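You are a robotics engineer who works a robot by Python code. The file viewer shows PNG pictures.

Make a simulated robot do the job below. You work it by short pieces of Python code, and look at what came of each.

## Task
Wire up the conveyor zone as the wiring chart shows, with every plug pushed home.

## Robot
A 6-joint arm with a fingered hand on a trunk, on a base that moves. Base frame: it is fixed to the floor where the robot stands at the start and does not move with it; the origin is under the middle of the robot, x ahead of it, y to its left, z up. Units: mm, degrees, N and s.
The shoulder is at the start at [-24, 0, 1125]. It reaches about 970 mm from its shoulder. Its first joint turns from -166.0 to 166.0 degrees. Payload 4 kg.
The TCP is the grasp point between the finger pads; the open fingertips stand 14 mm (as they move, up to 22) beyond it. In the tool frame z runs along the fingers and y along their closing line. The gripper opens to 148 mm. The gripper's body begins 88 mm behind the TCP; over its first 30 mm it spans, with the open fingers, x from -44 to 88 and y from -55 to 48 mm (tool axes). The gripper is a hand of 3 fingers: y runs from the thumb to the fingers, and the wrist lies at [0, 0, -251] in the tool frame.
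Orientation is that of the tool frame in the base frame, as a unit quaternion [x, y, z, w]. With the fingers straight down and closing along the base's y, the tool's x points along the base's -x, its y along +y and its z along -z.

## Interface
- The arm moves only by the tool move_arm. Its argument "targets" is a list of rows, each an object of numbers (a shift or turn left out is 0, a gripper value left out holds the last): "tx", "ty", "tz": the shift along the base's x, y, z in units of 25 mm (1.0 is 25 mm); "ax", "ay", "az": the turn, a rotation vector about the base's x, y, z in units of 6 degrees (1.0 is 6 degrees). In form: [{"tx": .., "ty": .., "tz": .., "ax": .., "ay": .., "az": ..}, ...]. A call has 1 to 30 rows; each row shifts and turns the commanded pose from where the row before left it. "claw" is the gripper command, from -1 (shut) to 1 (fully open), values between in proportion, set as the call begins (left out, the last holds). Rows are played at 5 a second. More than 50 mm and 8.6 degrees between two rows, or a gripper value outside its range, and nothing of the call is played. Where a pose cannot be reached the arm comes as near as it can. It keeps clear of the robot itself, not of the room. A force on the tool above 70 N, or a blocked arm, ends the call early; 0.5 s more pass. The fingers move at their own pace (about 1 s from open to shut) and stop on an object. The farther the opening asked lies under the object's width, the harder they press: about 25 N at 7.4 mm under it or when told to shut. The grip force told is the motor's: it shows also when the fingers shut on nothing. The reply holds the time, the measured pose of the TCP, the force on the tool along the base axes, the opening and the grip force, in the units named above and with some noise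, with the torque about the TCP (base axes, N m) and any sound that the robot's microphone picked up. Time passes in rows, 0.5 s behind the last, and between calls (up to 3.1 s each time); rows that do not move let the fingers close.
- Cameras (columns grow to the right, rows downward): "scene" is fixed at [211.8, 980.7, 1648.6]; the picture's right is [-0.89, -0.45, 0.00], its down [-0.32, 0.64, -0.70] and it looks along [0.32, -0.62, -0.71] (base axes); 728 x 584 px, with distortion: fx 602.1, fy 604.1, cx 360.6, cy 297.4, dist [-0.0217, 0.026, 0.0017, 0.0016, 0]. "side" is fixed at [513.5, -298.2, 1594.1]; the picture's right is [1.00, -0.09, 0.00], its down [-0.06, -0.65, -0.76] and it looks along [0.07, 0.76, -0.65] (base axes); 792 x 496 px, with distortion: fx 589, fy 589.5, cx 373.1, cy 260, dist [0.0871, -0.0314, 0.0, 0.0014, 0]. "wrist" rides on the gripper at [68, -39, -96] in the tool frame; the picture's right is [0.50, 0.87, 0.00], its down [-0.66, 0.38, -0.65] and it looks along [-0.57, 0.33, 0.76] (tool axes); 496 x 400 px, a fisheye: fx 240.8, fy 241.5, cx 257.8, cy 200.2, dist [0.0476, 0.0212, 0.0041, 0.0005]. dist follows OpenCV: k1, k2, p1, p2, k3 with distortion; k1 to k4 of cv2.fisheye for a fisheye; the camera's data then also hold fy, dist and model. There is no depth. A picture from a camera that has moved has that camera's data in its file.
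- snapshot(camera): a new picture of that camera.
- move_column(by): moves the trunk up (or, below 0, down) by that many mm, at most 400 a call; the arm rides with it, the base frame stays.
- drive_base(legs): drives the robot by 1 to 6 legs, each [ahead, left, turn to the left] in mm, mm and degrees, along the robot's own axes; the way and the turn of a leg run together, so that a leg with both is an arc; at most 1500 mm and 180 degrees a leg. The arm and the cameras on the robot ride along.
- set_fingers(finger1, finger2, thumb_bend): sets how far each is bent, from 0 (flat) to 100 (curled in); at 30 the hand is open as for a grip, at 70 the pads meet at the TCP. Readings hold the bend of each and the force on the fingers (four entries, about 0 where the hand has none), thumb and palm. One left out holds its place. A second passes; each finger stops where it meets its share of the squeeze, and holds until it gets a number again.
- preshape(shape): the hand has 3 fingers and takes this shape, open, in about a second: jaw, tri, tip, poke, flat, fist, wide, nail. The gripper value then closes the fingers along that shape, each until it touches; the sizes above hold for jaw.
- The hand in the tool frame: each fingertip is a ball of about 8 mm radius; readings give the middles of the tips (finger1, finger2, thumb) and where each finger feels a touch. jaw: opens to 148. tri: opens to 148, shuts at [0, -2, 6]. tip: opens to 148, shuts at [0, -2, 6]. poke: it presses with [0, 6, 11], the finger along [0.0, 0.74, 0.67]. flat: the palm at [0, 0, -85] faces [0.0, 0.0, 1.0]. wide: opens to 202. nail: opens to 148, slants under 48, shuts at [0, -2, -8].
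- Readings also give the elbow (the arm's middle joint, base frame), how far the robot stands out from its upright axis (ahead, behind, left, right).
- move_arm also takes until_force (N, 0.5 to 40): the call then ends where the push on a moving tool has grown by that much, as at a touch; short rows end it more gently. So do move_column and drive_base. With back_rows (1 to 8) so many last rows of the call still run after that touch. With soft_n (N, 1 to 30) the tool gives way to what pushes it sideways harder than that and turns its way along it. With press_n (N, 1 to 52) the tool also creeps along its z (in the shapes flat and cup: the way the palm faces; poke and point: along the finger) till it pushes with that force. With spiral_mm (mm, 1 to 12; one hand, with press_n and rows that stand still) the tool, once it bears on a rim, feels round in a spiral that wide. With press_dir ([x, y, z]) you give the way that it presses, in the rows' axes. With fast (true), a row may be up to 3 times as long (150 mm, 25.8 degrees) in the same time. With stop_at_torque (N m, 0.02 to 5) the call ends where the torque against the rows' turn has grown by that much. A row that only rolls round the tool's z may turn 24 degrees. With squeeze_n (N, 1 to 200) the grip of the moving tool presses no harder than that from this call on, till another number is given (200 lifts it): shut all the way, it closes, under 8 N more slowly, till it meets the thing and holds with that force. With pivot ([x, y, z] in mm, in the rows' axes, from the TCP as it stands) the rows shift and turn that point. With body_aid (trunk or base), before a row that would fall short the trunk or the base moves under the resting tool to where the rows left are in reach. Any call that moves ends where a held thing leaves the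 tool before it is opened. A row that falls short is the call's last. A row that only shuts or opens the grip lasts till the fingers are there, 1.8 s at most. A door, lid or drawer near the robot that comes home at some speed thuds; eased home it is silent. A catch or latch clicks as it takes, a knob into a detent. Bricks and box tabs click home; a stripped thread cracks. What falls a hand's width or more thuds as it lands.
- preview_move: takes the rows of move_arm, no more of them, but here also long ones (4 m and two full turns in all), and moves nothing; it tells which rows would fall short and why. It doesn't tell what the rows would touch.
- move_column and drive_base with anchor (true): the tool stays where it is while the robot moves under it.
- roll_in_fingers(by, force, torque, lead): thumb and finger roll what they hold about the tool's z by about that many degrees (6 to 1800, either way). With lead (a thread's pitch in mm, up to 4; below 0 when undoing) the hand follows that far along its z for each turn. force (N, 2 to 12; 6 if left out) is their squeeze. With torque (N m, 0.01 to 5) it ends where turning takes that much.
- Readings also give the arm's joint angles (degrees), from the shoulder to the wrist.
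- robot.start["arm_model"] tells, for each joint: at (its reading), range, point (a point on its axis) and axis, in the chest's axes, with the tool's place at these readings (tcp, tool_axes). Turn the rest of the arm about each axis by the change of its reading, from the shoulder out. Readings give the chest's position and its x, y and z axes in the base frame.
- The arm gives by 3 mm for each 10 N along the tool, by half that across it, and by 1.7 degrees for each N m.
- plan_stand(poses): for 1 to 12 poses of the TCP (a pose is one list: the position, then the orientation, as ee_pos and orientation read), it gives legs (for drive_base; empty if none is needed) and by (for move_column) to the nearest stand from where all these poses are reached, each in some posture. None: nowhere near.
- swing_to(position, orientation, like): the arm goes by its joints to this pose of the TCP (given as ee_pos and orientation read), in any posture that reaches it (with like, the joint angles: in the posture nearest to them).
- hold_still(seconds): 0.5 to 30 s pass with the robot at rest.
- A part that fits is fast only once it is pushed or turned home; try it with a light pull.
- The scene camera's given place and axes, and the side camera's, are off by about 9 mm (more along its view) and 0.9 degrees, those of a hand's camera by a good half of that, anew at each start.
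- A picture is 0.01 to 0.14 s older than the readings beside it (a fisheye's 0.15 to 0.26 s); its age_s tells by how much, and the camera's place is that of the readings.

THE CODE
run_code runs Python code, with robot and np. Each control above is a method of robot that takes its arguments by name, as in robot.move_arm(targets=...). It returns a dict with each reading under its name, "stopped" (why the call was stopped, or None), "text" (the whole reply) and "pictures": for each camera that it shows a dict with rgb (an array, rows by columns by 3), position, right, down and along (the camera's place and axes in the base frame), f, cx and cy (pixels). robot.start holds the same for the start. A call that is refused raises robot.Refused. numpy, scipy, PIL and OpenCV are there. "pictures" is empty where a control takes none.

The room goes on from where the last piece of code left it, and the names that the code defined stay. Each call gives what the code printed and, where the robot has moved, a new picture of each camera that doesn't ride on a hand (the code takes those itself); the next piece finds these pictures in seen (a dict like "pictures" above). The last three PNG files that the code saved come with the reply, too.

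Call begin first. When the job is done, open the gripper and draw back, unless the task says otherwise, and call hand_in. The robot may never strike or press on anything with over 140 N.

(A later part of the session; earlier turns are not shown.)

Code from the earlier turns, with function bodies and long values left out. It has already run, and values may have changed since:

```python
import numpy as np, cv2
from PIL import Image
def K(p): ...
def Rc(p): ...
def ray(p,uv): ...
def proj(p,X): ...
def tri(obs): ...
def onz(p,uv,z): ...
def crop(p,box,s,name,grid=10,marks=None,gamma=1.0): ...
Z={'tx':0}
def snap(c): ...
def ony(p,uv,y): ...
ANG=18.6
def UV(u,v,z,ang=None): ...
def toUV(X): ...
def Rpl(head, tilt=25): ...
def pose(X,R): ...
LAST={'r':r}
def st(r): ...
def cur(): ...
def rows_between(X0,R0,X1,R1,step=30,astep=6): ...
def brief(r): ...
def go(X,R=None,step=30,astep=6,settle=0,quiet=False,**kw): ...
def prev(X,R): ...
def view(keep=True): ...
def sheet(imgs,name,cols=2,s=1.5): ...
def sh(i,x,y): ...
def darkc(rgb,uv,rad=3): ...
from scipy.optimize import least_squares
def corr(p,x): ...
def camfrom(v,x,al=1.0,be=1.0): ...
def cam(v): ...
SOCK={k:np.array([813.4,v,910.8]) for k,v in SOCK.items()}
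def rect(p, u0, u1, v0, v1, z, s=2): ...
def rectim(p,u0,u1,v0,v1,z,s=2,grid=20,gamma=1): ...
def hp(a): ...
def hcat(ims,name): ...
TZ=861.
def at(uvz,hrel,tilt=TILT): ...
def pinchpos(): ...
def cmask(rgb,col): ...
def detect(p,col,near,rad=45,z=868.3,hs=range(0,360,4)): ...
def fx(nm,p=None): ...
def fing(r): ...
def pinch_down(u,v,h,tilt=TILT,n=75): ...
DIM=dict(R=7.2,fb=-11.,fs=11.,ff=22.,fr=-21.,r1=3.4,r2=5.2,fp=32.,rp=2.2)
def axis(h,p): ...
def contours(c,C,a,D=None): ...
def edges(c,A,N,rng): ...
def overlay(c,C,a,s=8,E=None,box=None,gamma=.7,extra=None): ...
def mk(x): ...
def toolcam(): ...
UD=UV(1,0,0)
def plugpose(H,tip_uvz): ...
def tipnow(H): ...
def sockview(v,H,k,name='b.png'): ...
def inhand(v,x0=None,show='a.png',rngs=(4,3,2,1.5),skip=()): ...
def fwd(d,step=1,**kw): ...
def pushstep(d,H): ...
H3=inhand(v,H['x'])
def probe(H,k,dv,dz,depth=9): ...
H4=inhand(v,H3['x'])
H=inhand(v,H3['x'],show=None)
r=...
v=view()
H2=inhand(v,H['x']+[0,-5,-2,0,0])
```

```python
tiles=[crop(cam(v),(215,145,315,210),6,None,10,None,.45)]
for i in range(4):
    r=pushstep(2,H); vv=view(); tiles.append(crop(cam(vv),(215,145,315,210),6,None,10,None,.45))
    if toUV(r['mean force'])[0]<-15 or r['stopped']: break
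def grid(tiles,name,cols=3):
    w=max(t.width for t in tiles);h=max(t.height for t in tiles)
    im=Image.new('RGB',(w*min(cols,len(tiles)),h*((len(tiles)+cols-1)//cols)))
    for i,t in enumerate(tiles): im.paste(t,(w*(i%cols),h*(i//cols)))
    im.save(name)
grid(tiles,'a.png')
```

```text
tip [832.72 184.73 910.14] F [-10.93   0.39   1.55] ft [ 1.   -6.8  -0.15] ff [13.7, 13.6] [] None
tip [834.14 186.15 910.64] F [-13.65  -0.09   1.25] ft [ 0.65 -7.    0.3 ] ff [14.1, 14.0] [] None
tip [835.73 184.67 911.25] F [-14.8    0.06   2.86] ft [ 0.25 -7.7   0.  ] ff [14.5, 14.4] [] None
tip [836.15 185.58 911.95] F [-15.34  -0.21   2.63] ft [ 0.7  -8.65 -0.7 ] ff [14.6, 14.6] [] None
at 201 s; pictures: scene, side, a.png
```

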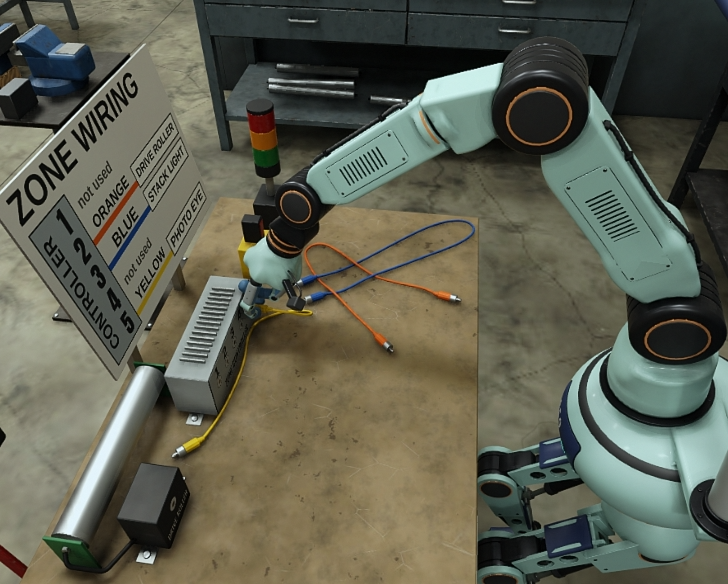

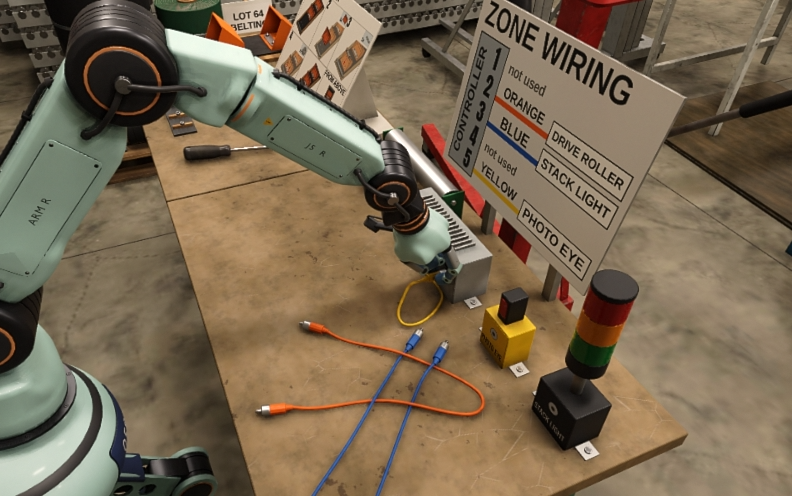

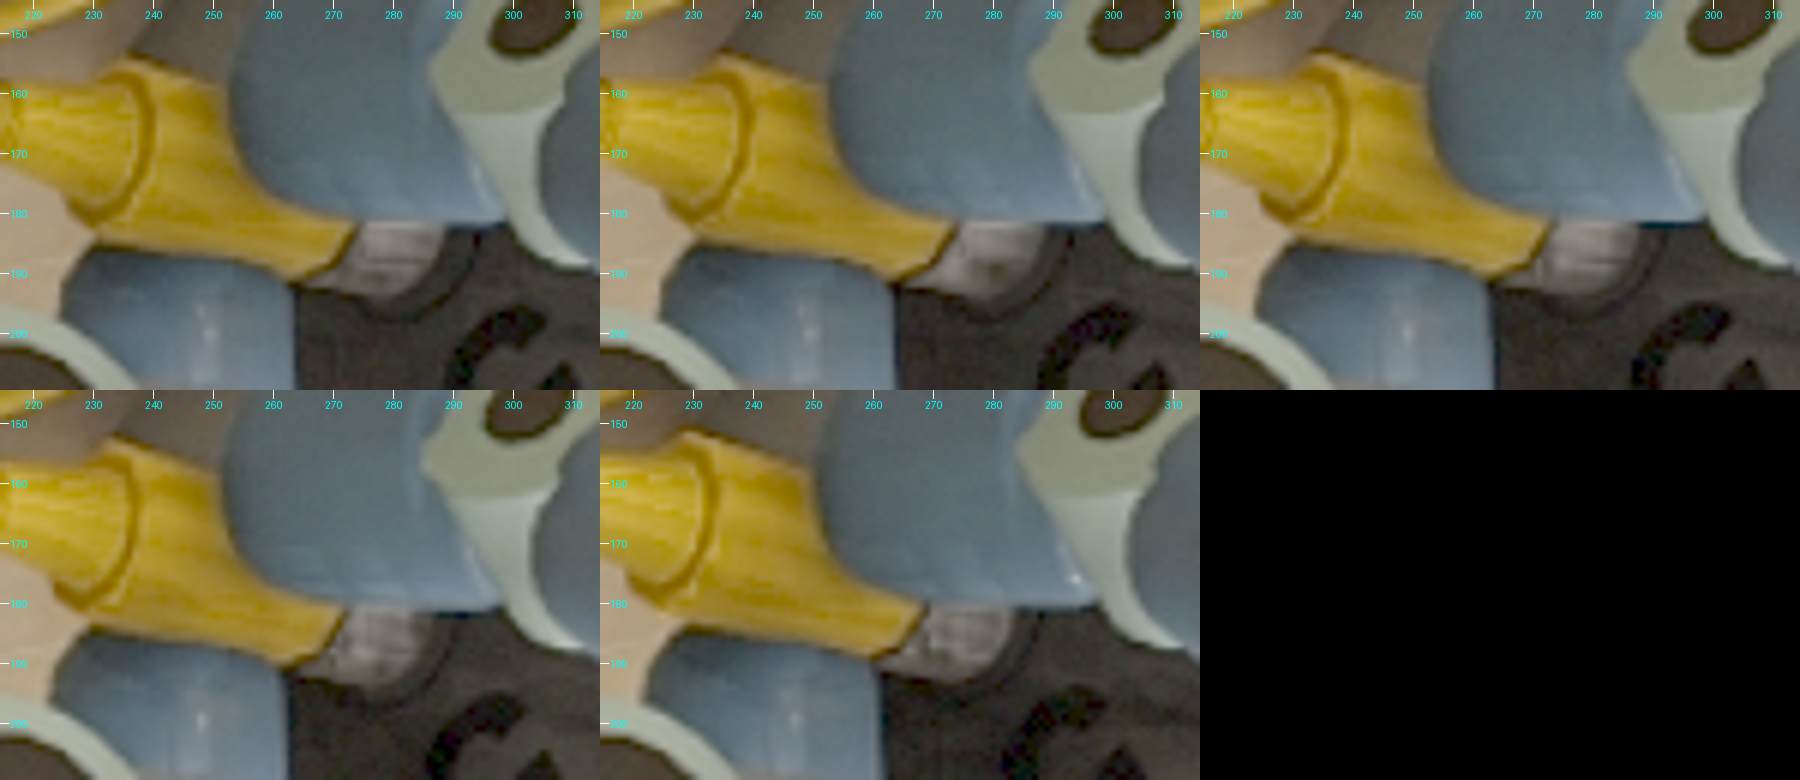

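```python
def release(H,n=62):
    r=LAST['r']
    for i in range(8):
        F=toUV(r.get('mean force',r['contact_force']))[0]
        if F>-2.5: break
        r=pushstep(-min(5,max(2,-F*0.45)),H)
    r=st(robot.set_fingers(finger1=n,finger2=n)); r=st(robot.hold_still(seconds=0.5)); fing(r)
    X,R=cur(); r=go(X+UV(-6,0,14),step=4,until_force=5)
    X,R=cur(); r=go(X+UV(-12,0,30),step=10)
    return r
r=release(H)
v=view(); c=cam(v)
def seatview(v,k,s=8,rad=50):
    c=cam(v); C=UV(*(SOCK[k]-[DIM['ff'],0,0])); tiles=[overlay(c,C,UD,s,None,None,.55)]
    for nm in ('scene','side'):
        p=fx(nm,v[nm]); b=proj(p,C).astype(int); tiles.append(crop(p,(b[0]-25,b[1]-20,b[0]+25,b[1]+20),10,None,0,None,.7))
    return tiles
hcat(seatview(v,'s5'),'a.png')
```

```text
tip [835.3  185.89 911.  ] F [-8.26  1.24  2.6 ] ft [ 0.9  -6.25 -0.25] ff [15.1, 14.1] [] None
tip [832.39 184.97 911.48] F [-4.96  1.08  1.53] ft [ 0.55 -4.45  1.1 ] ff [14.3, 14.0] [] None
tip [831.07 186.01 910.9 ] F [-3.3   0.19  1.9 ] ft [ 0.7  -3.5   1.55] ff [13.6, 14.3] [] None
tip [829.55 185.29 910.98] F [-1.49  0.09  0.22] ft [-0.15 -2.8   1.7 ] ff [12.8, 14.0] [] None
bend [62.0, 63.0, 100.0] tips [[19.6, 10.6, 6.5], [-20.3, 9.0, 3.8]] ff [0.0, 9.8, 0.0] touch [None, [-29.8, 24.2, -4.3], None] F [-8.83 -2.88 -1.18] None
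t 208.6 uvz [790.22 183.54 931.1 ] F [-0.09  0.03 -0.3 ] J [6.6, 20.2, 0.0, 99.1, 15.3, 25.3, -24.3] stop None []
t 209.8 uvz [777.41 183.42 960.7 ] F [-0.6  -0.54  0.1 ] J [6.9, 16.2, 0.0, 100.0, 14.1, 28.4, -23.2] stop None []
at 210 s; pictures: scene, side, a.png
```

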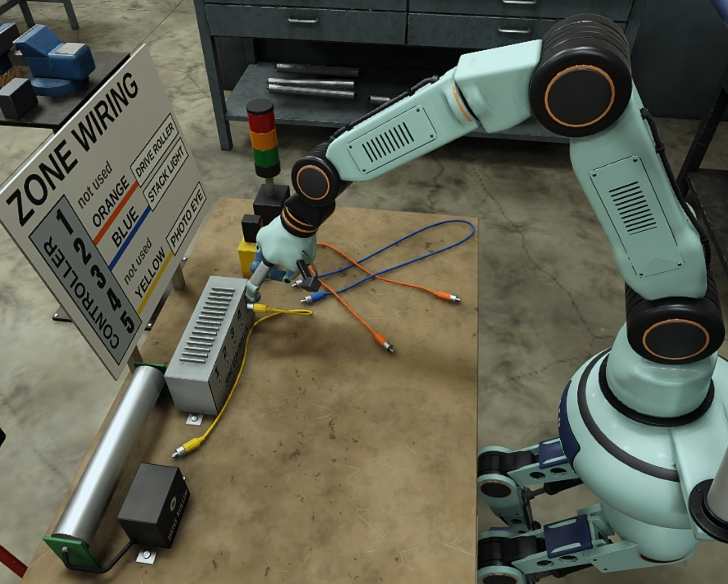

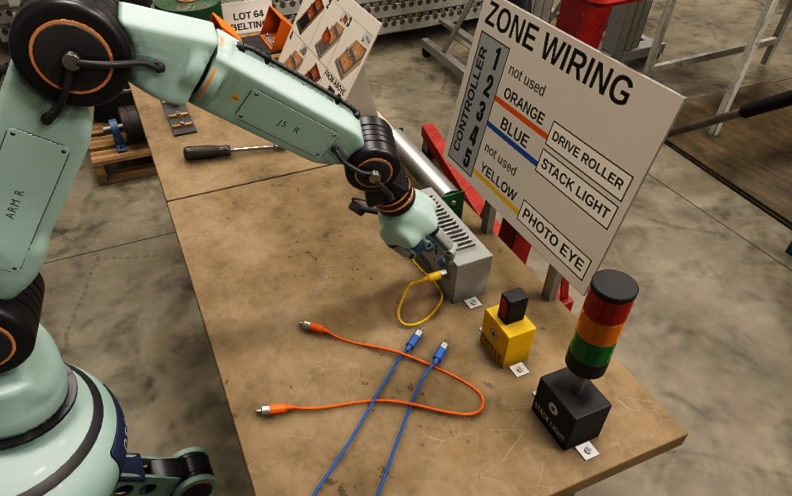

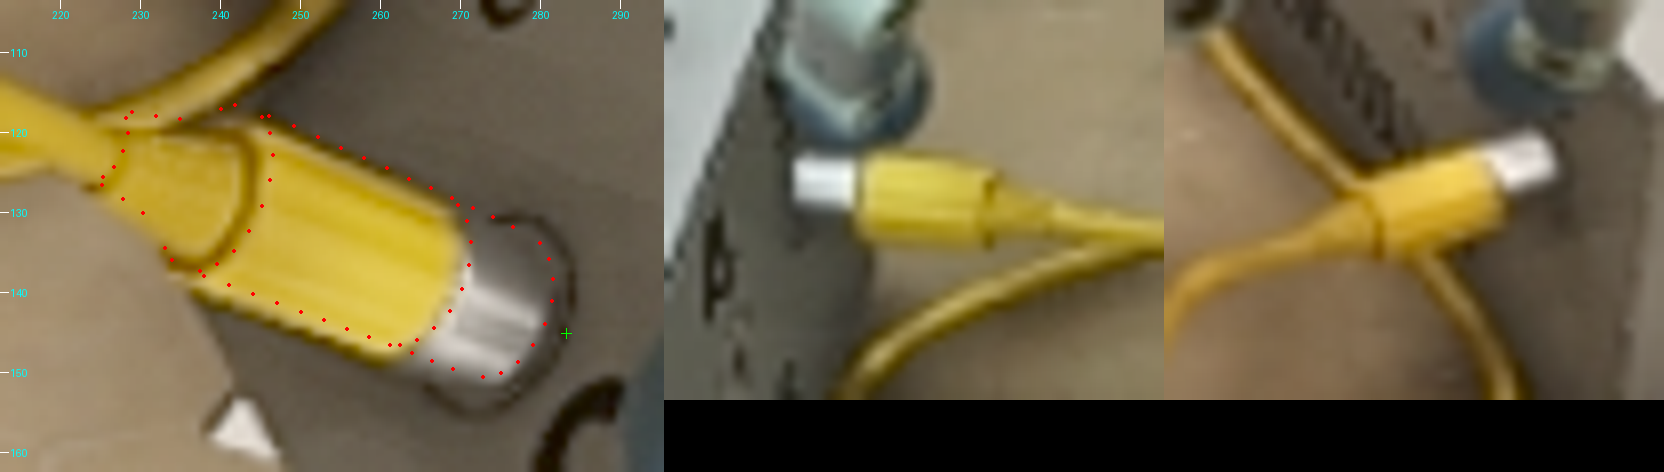

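```python
r=go(*at((700,250,1020),30),step=25)
r=go(*at((600,300,1040),110),step=25)
v=view()
def maps(v,name='a.png'):
    hcat([rectim(fx(nm,v[nm]),380,900,-230,620,868,1.1,50) for nm in ('scene','side')],name)
maps(v)
Image.fromarray(v['w']['rgb']).resize((992,800),Image.BICUBIC).save('b.png')
for col,near in (('o',(570,220)),('o',(455,95)),('b',(716,96)),('b',(743,65)),('y',(800,470))):
    print(col,near,[detect(fx(nm,v[nm]),col,near,25) for nm in ('scene','side')])
```

```text
t 212.0 uvz [ 691.51  246.09 1022.3 ] F [ 0.35  0.41 -0.6 ] J [5.5, 2.2, 0.0, 109.5, 24.3, 39.6, -51.7] stop None []
t 215.3 uvz [ 603.98  290.74 1041.3 ] F [ 0.79  0.47 -0.8 ] J [5.3, 6.8, 0.0, 99.5, 24.0, 75.9, -124.4] stop None []
o (570, 220) [(1.1430134773254395, np.int64(582), np.int64(191), 136), (1.0906057357788086, np.int64(580), np.int64(195), 132)]
o (455, 95) [(1.147304654121399, np.int64(479), np.int64(73), 172), (1.1561102867126465, np.int64(477), np.int64(68), 160)]
b (716, 96) [(0.8184539079666138, np.int64(712), np.int64(104), 248), (1.085027813911438, np.int64(714), np.int64(105), 40)]
b (743, 65) [(1.1855939626693726, np.int64(736), np.int64(61), 36), (1.0641323328018188, np.int64(740), np.int64(64), 44)]
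y (800, 470) [(0.340350866317749, np.int64(830), np.int64(441), 148), (0.3745591640472412, np.int64(830), np.int64(441), 76)]
at 216 s; pictures: scene, side, a.png, b.png
```

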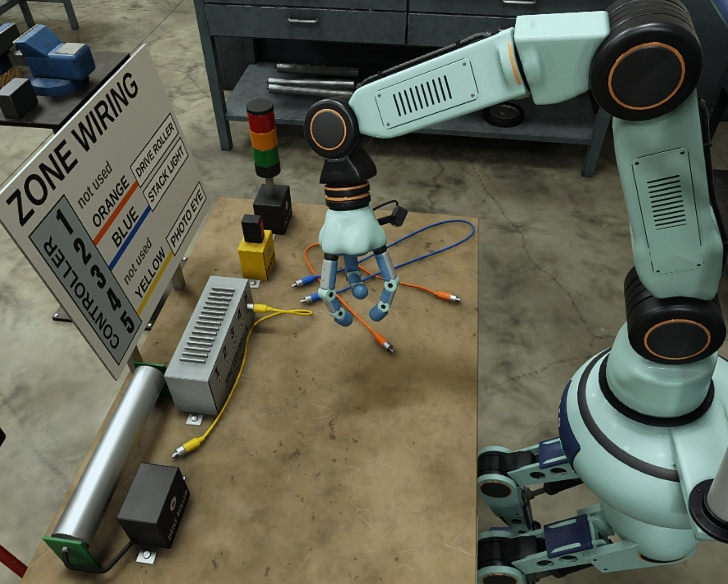

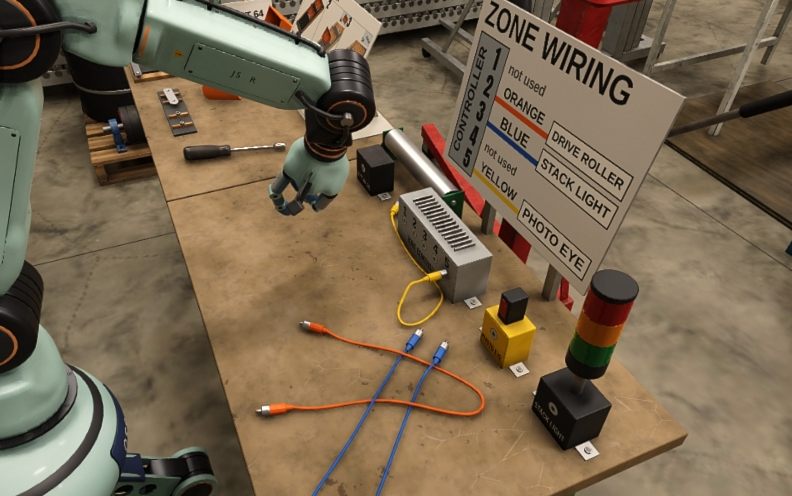

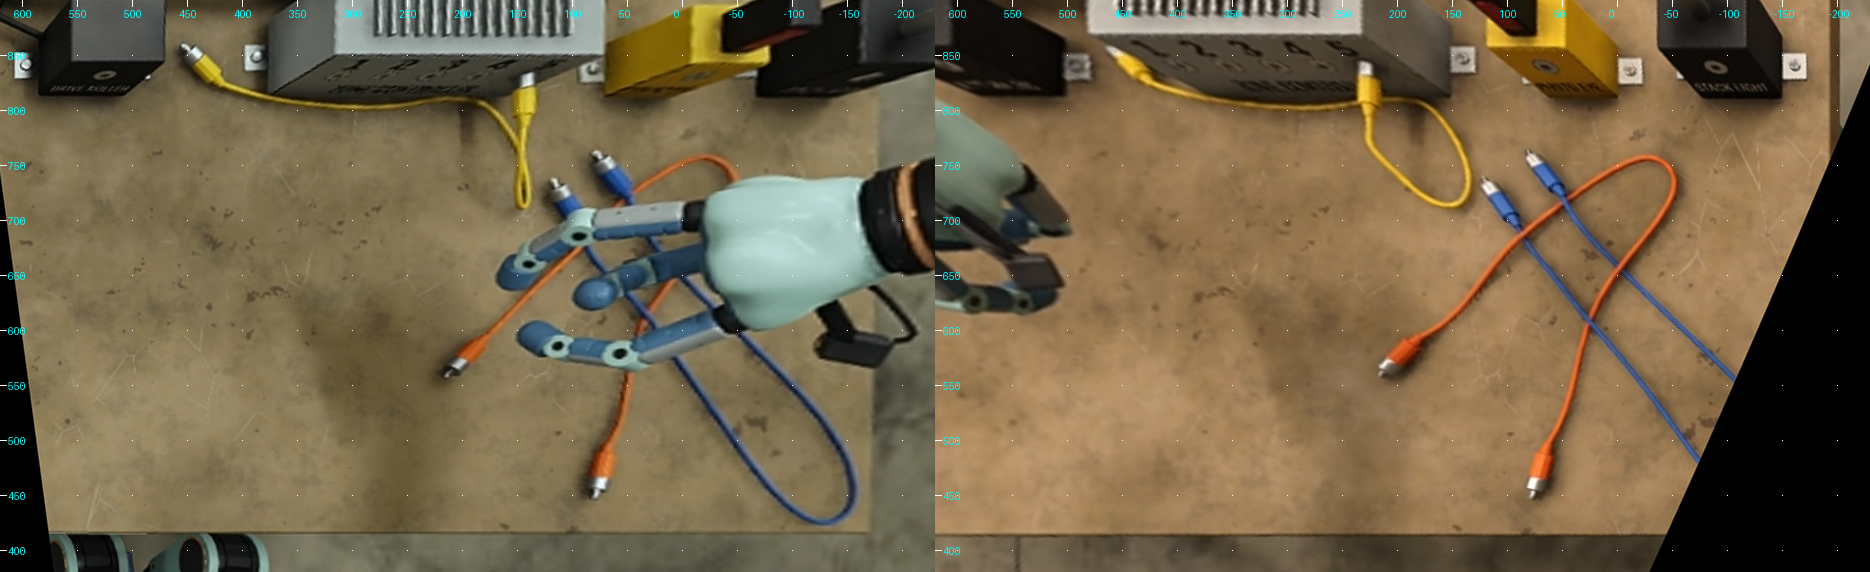

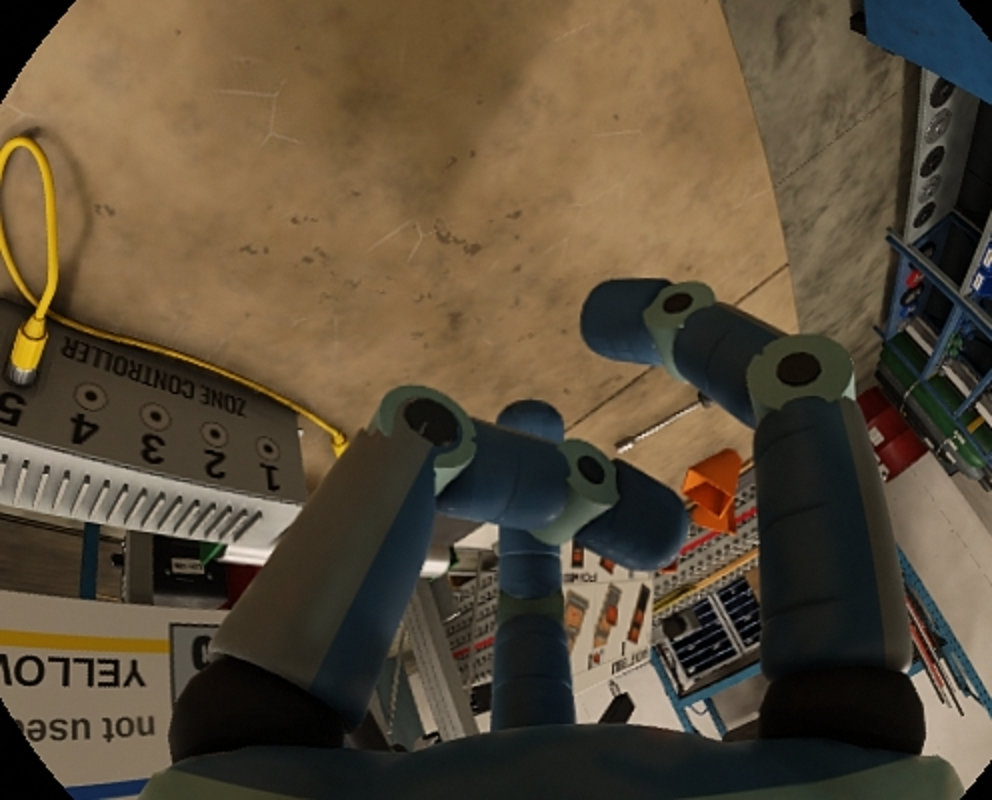

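```python
def fit_free(v,g,show='a.png',rngs=(6,4,3,2,1.5),pitch=False):
    c=cam(v); ft=np.array(v['r']['fingertips'])
    tcm=toolcam(); seg=np.array([ft[0]+t*np.array([16,10,-13.]) for t in np.linspace(0,2,10)])
    sp=proj(tcm,seg); sr=np.array([c['f']*8.6/np.linalg.norm(q-tcm['position']) for q in seg])
    mk=lambda x:(UV(x[0],x[1],TZ+7.1),axis(ANG+x[2],0))
    best=None
    for df in (0,-3,3):
        x=np.array(g,float); x[:2]+=df*np.array([np.cos(np.radians(g[2])),np.sin(np.radians(g[2]))])
        for rng in rngs:
            nm,A,N=contours(c,*mk(x)); E,m=edges(c,A,N,rng)
            vis=np.array([np.all(np.linalg.norm(sp-a,axis=1)>sr+1) for a in A])
            W=(m>0.8)*vis*np.array([.5 if n in('end','rear') else 1 for n in nm])
            s=least_squares(lambda x:((contours(c,*mk(x))[1]-E)*N).sum(1)*W,x,loss='cauchy',f_scale=.7); x=s.x
        q=np.sum(np.minimum(m,5)*(W>0)*(np.abs(s.fun)<.8))
        if best is None or q>best[0]: best=(q,x,np.median(np.abs(s.fun[W>0])),E[W>0])
    q,x,e,E=best; print('free fit',x,'res %.2f q %.0f'%(e,q))
    im=overlay(c,*mk(x),8,E)
    if show: im.save(show)
    return x,e
r=go(*at((581,193,905),134),step=25)
v=view(); g,e=fit_free(v,(581,193,134))
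```

```text
t 217.7 uvz [588.28 185.77 907.4 ] F [ 0.13 -0.25 -0.3 ] J [14.4, 21.7, 0.0, 101.2, 16.0, 69.8, -157.8] stop None []
free fit [579.71 193.77 136.23] res 0.31 q 153
at 218 s; pictures: scene, side, a.png
```

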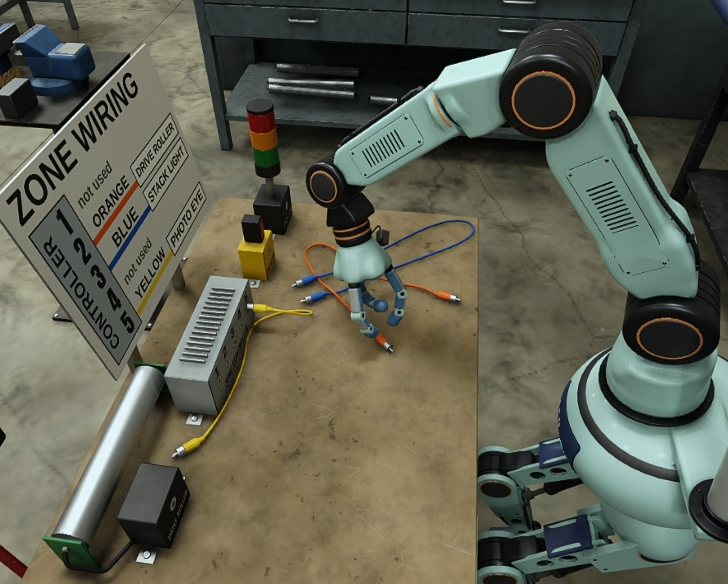

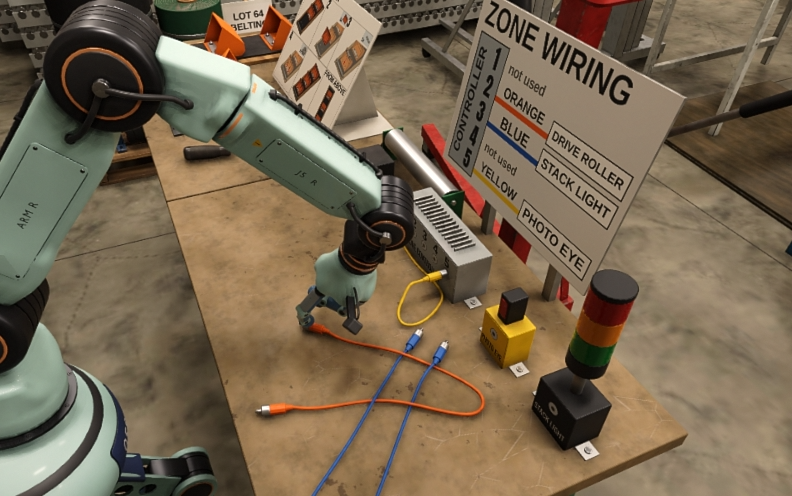

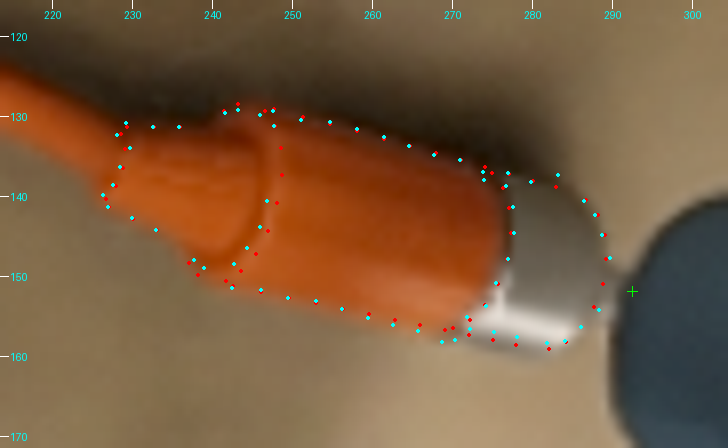

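```python
def pick(g,back=4,n=76,h=None):
    hh=np.radians(g[2]); r=pinch_down(g[0]-back*np.cos(hh),g[1]-back*np.sin(hh),g[2] if h is None else h,n=n); return r
r=pick(g)
v=view(); H=inhand(v)
if min(r['finger forces'][:2])>4:
    p_=pinchpos(); r=go(*at((p_[0]+40,p_[1]-20,1000),120),step=15); fing(r)
```

```text
t 221.5 uvz [590.23 181.84 872.1 ] F [-0.22 -0.03  1.1 ] J [14.2, 25.5, 0.0, 101.4, 15.9, 65.8, -160.5] stop stopped in row 9: the force on the tool changed by as much as was asked; the commanded pose now lies on the row's line, as far along as the tool got []
touch at [582.53 189.26 870.43]
bend [63.0, 74.0, 100.0] tips [[16.8, 11.1, 6.5], [-4.1, -2.0, 0.4]] ff [9.7, 5.6, 0.0] touch [[15.0, 7.1, 11.1], [0.8, 0.2, 7.9], None] F [-0.15  0.11  3.69] None
bend [63.0, 73.0, 100.0] tips [[19.5, 7.1, 7.2], [-5.0, 0.6, 1.2]] ff [4.1, 4.1, 0.0] touch [[13.2, 5.8, 8.0], [1.1, 1.6, 5.5], None] F [-0.12  0.57 -0.5 ] None
C [ 7.34  7.26 12.69] yaw,pitch [3.18 7.47] tip [ 9.1  37.73 22.3 ] mid [6.9 3.9 7.3] res 0.44 n 24
t 227.1 uvz [ 629.5   159.97 1001.1 ] F [-0.38 -0.19  0.6 ] J [18.8, 18.9, 0.0, 88.4, 19.2, 83.2, -145.3] stop None []
bend [63.0, 73.0, 100.0] tips [[19.5, 7.1, 7.2], [-5.0, 0.6, 1.2]] ff [3.9, 3.8, 0.0] touch [[13.7, 6.6, 8.0], [1.2, 1.7, 6.7], None] F [-0.38 -0.19  0.6 ] None
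at 227 s; pictures: scene, side, a.png
```

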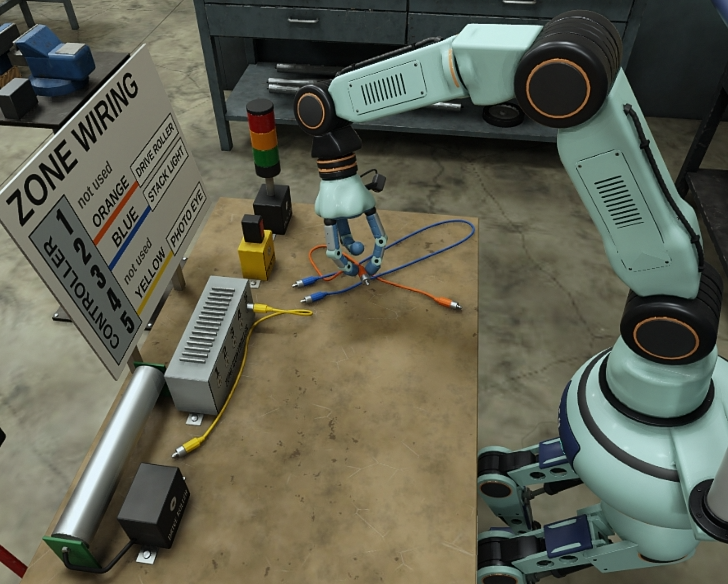

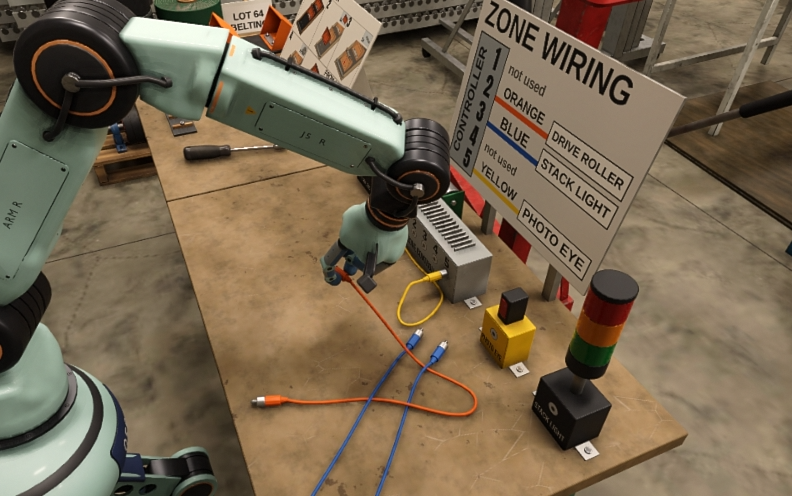

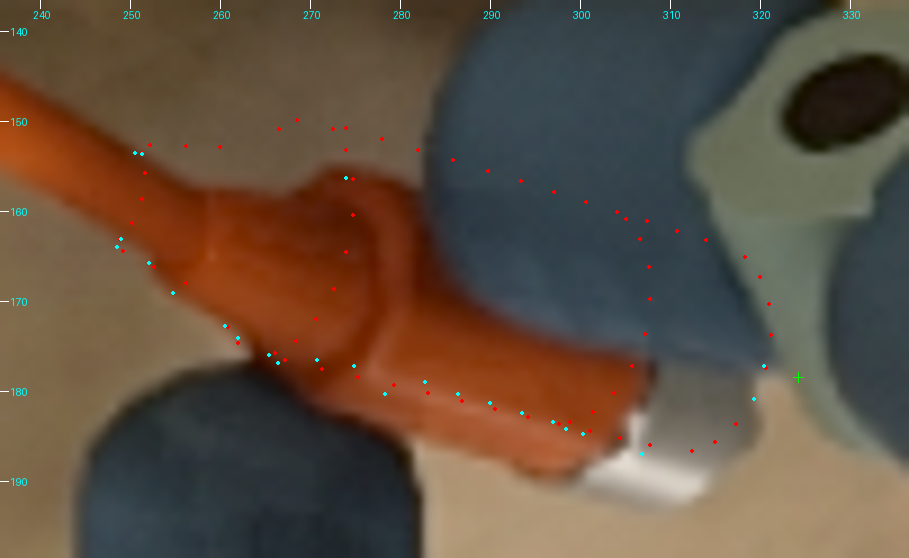

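```python
ims=[]
for p_,h in [((690,220,980),90),((715,300,965),70),((715,380,955),60)]:
    r=go(*at(p_,h),step=10,astep=4,until_force=6); fing(r)
    ims.append(rectim(fx('scene'),380,900,-230,500,868,.85,50)); ims.append(rectim(fx('side'),380,900,-230,500,868,.85,50))
    if r['stopped']: break
grid(ims[0::2]+ims[1::2],'a.png',len(ims)//2)
```

```text
t 233.8 uvz [686.98 209.42 983.5 ] F [ 0.38  0.5  -0.1 ] J [14.8, 19.1, 0.0, 91.1, 28.9, 69.1, -117.7] stop None []
bend [63.0, 72.0, 100.0] tips [[19.5, 7.1, 7.2], [-5.0, 0.6, 1.2]] ff [3.9, 4.1, 0.1] touch [[13.9, 5.3, 8.1], [-0.3, 2.1, 6.9], None] F [ 0.38  0.5  -0.1 ] None
t 237.8 uvz [711.87 289.04 965.4 ] F [-0.32 -0.63 -0.3 ] J [4.8, 16.8, 0.0, 97.6, 31.5, 53.2, -93.9] stop None []
bend [63.0, 72.0, 100.0] tips [[19.5, 7.1, 7.2], [-4.8, 1.0, 2.6]] ff [3.9, 4.0, 0.0] touch [[12.7, 5.3, 7.7], [0.5, 2.0, 7.5], None] F [-0.32 -0.63 -0.3 ] None
t 241.7 uvz [709.36 370.92 956.6 ] F [-0.38 -0.5  -0.5 ] J [-6.1, 14.7, 0.0, 103.1, 30.3, 40.5, -75.7] stop None []
bend [63.0, 72.0, 100.0] tips [[19.5, 7.1, 7.2], [-4.8, 1.0, 2.6]] ff [3.8, 4.1, 0.0] touch [[13.5, 5.6, 8.3], [0.4, 2.2, 6.5], None] F [-0.38 -0.5  -0.5 ] None
at 242 s; pictures: scene, side, a.png
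```

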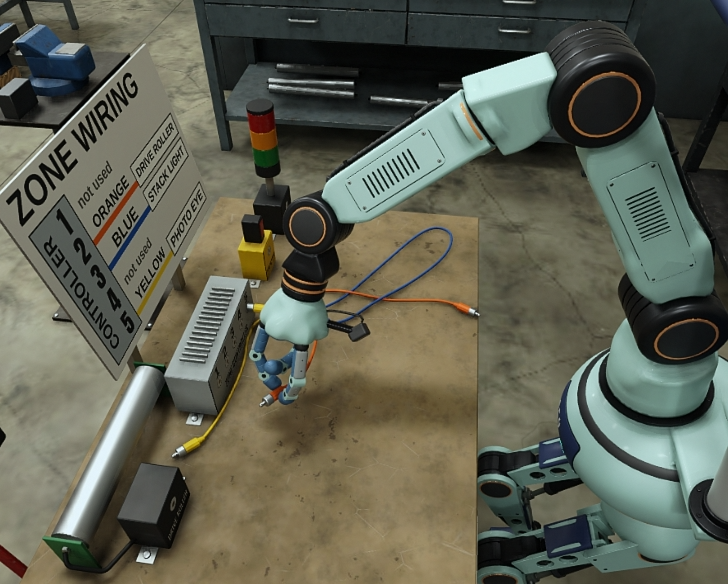

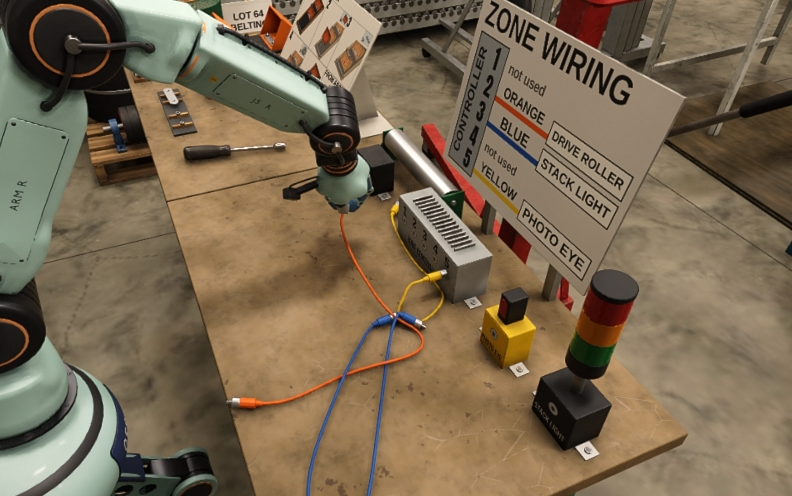

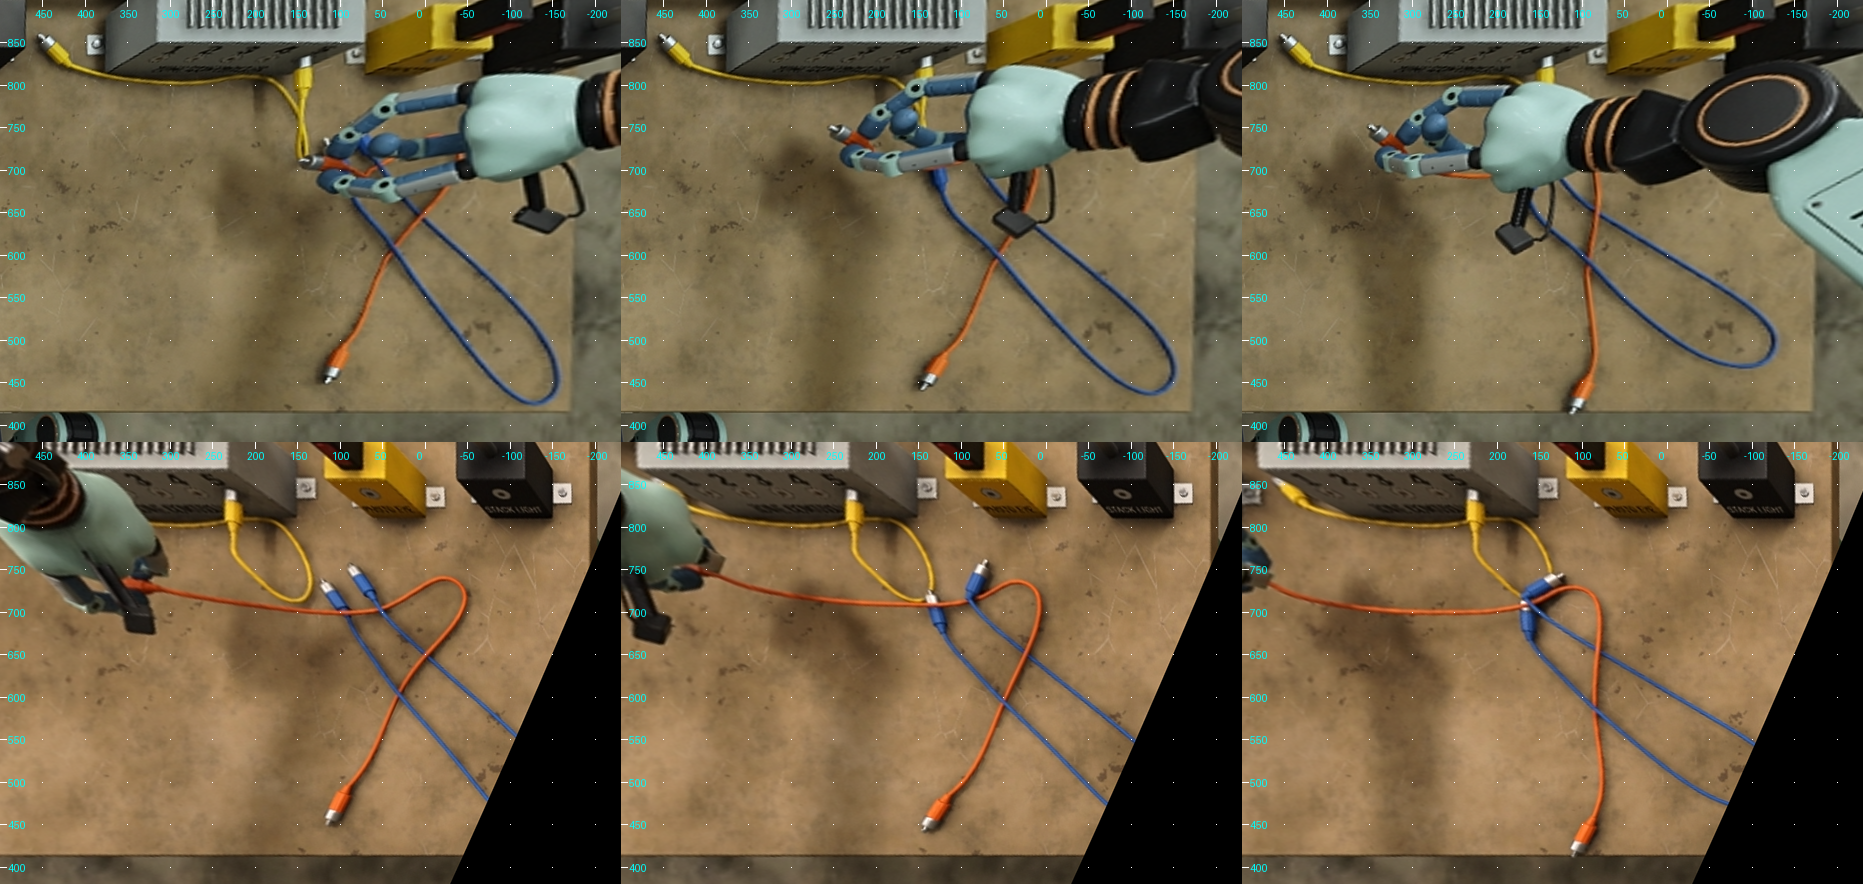

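```python
ims=[]
for p_,h in [((730,400,1020),55),((735,460,1040),50),((735,530,1030),45)]:
    r=go(*at(p_,h),step=10,astep=4,until_force=5); fing(r)
    ims.append(rectim(fx('scene'),380,900,-130,600,868,.85,50)); ims.append(rectim(fx('side'),380,900,-130,600,868,.85,50))
    if r['stopped']: break
grid(ims[0::2]+ims[1::2],'a.png',len(ims)//2)
crop(snap('side'),(300,200,500,400),5,'b.png',20)
```

```text
t 245.7 uvz [ 725.35  390.54 1021.9 ] F [0.47 0.16 0.3 ] J [-9.3, 11.8, 0.0, 95.7, 22.7, 46.7, -60.3] stop None []
bend [63.0, 72.0, 100.0] tips [[19.5, 7.1, 7.2], [-4.8, 1.0, 2.6]] ff [3.6, 3.9, 0.0] touch [[12.8, 6.3, 9.0], [0.3, 2.2, 7.1], None] F [0.47 0.16 0.3 ] None
t 249.6 uvz [ 727.93  451.19 1040.9 ] F [-0.44 -0.38 -0.5 ] J [-17.7, 12.6, 0.0, 91.4, 14.5, 46.2, -41.6] stop None []
bend [63.0, 72.0, 100.0] tips [[18.5, 6.3, 6.6], [-4.8, 1.0, 2.6]] ff [3.8, 4.0, 0.1] touch [[12.2, 5.8, 8.2], [0.0, 2.3, 7.6], None] F [-0.44 -0.38 -0.5 ] None
t 253.0 uvz [ 726.05  523.67 1031.5 ] F [ 0.54 -0.6  -0.7 ] J [-26.8, 16.2, 0.0, 88.6, 5.0, 42.1, -23.0] stop None []
bend [63.0, 72.0, 100.0] tips [[18.5, 6.3, 6.6], [-4.8, 1.0, 2.6]] ff [3.8, 3.9, 0.0] touch [[12.9, 6.3, 7.9], [-0.1, 1.8, 7.8], None] F [ 0.54 -0.6  -0.7 ] None
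at 253 s; pictures: scene, side, a.png, b.png
```

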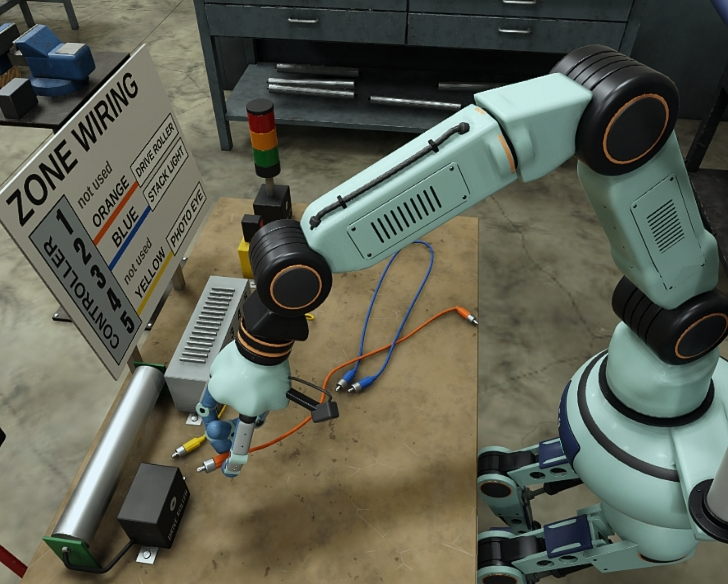

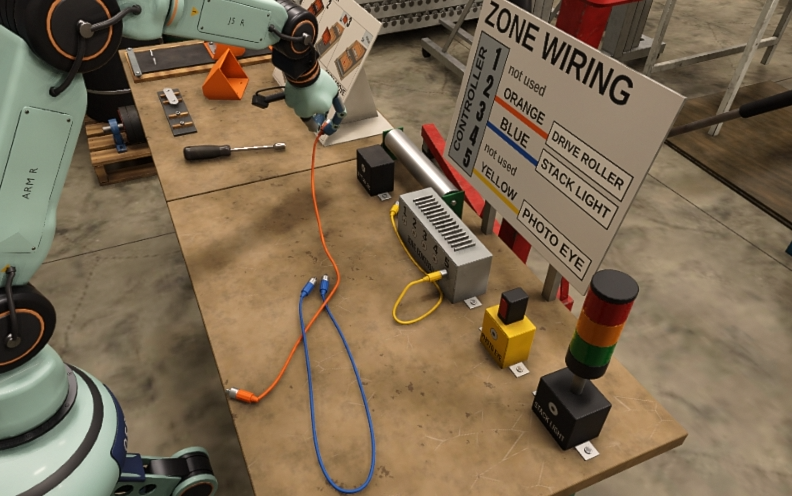

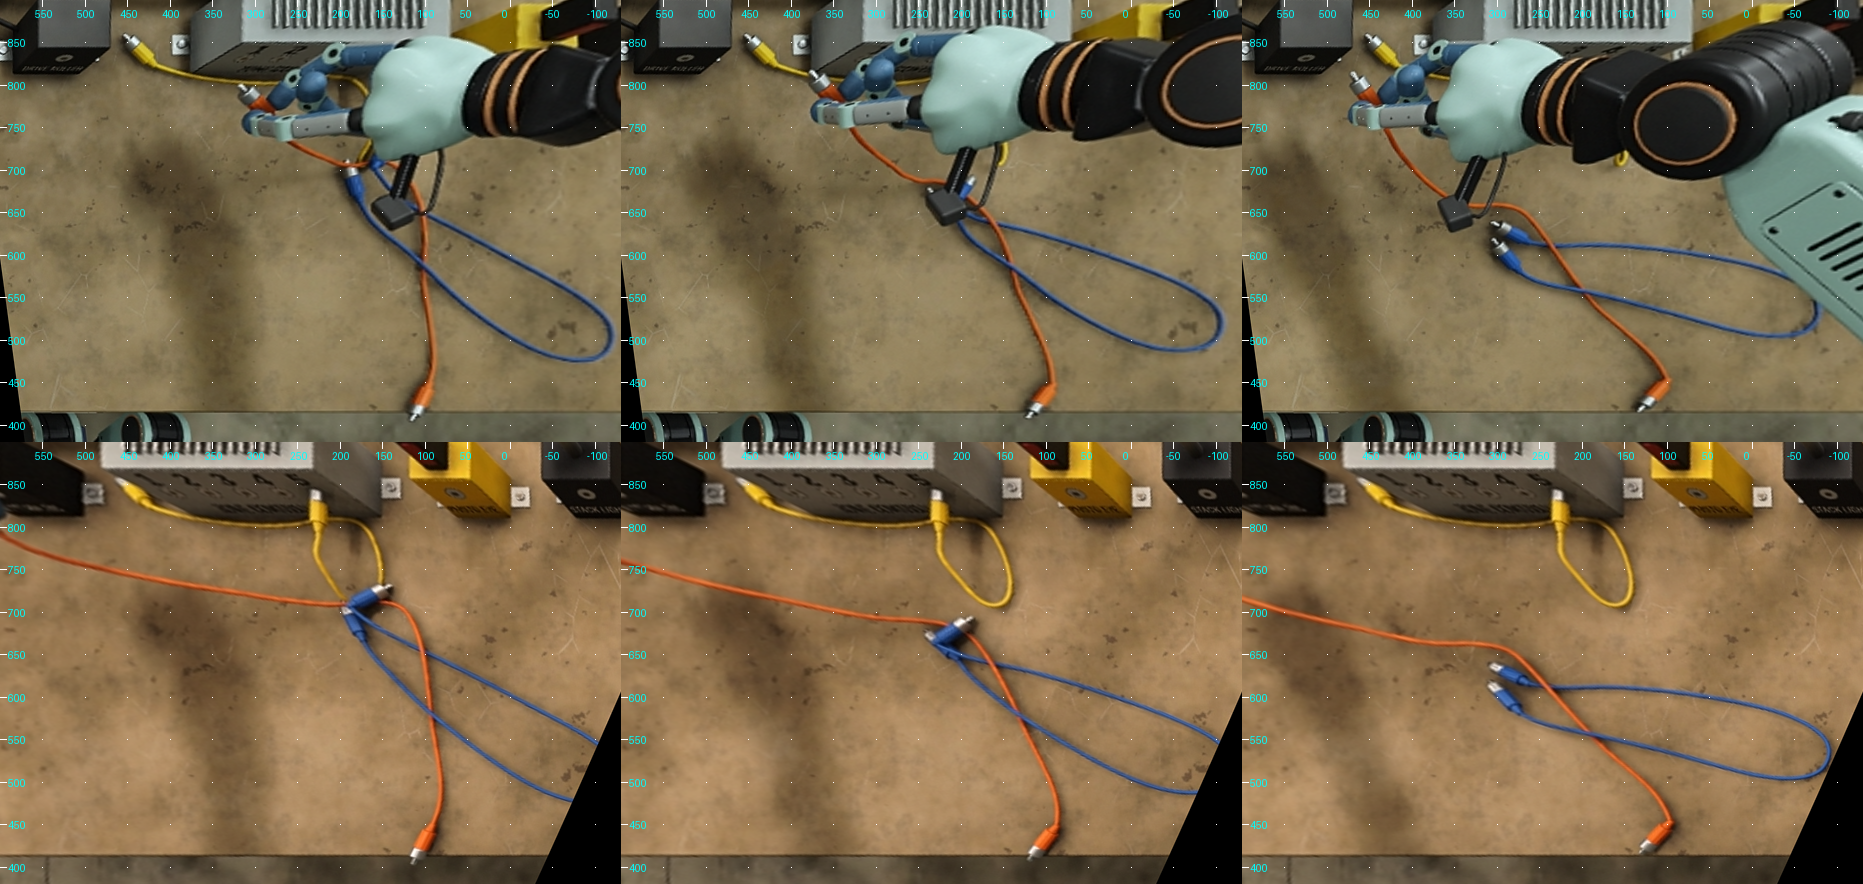

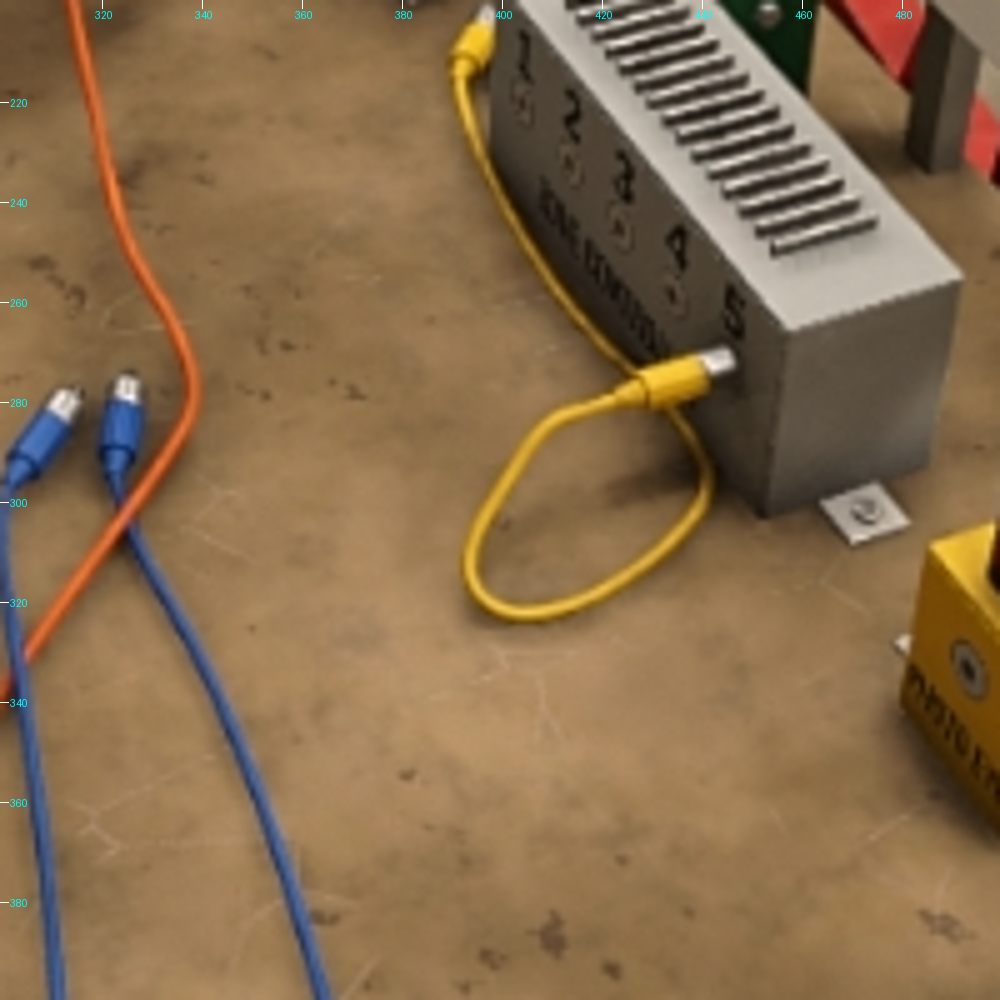

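```python
r=go(*at((740,600,1010),50),step=10,astep=4,until_force=5); fing(r)
r=go(*at((725,585,930),45),step=12); 
r=go(*at((715,560,880),45),step=10)
X,R=cur(); r=go(X+[0,0,-14],step=1.2,until_force=3); print(pinchpos())
r=st(robot.move_arm(targets=[{'tz':0.04}]))
r=st(robot.set_fingers(finger1=59,finger2=62)); fing(r)
v=view(); X,R=cur(); c0=toUV(X+R@np.array([7,9,8.])); print(c0)
g,e=fit_free(v,(c0[0],c0[1],45))
Image.fromarray(v['w']['rgb']).resize((992,800),Image.BICUBIC).save('b.png')
```

```text
t 256.4 uvz [ 732.99  592.24 1011.5 ] F [-0.26 -0.76  0.3 ] J [-32.0, 24.1, 0.0, 79.5, 3.8, 44.4, -21.9] stop None []
bend [63.0, 72.0, 100.0] tips [[18.5, 6.3, 6.6], [-4.8, 1.0, 2.6]] ff [3.8, 3.9, 0.0] touch [[12.9, 6.4, 7.9], [-0.2, 2.4, 7.0], None] F [-0.26 -0.76  0.3 ] None
t 258.3 uvz [717.   576.73 930.6 ] F [-0.51 -0.25 -0.2 ] J [-31.4, 25.4, 0.0, 91.8, 2.9, 29.6, -17.8] stop None []
t 260.1 uvz [708.81 553.95 883.3 ] F [-1.1   0.79  0.2 ] J [-29.2, 26.7, 0.0, 98.7, 6.3, 21.0, -22.8] stop None []
t 262.7 uvz [709.22 553.6  874.3 ] F [ 0.92 -0.1   1.  ] J [-29.1, 27.7, 0.0, 98.8, 6.8, 20.1, -23.4] stop stopped in row 10: the force on the tool changed by as much as was asked; the commanded pose now lies on the row's line, as far along as the tool got []
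[716.82 561.15 872.77]
bend [59.0, 62.0, 100.0] tips [[25.0, 13.7, 6.4], [-20.4, 10.8, 6.0]] ff [0.0, 0.1, 0.0] touch None F [0.01 0.21 0.06] None
[711.33 566.06 871.55]
free fit [713.13 566.91  39.23] res 0.22 q 166
at 265 s; pictures: scene, side, a.png, b.png
```

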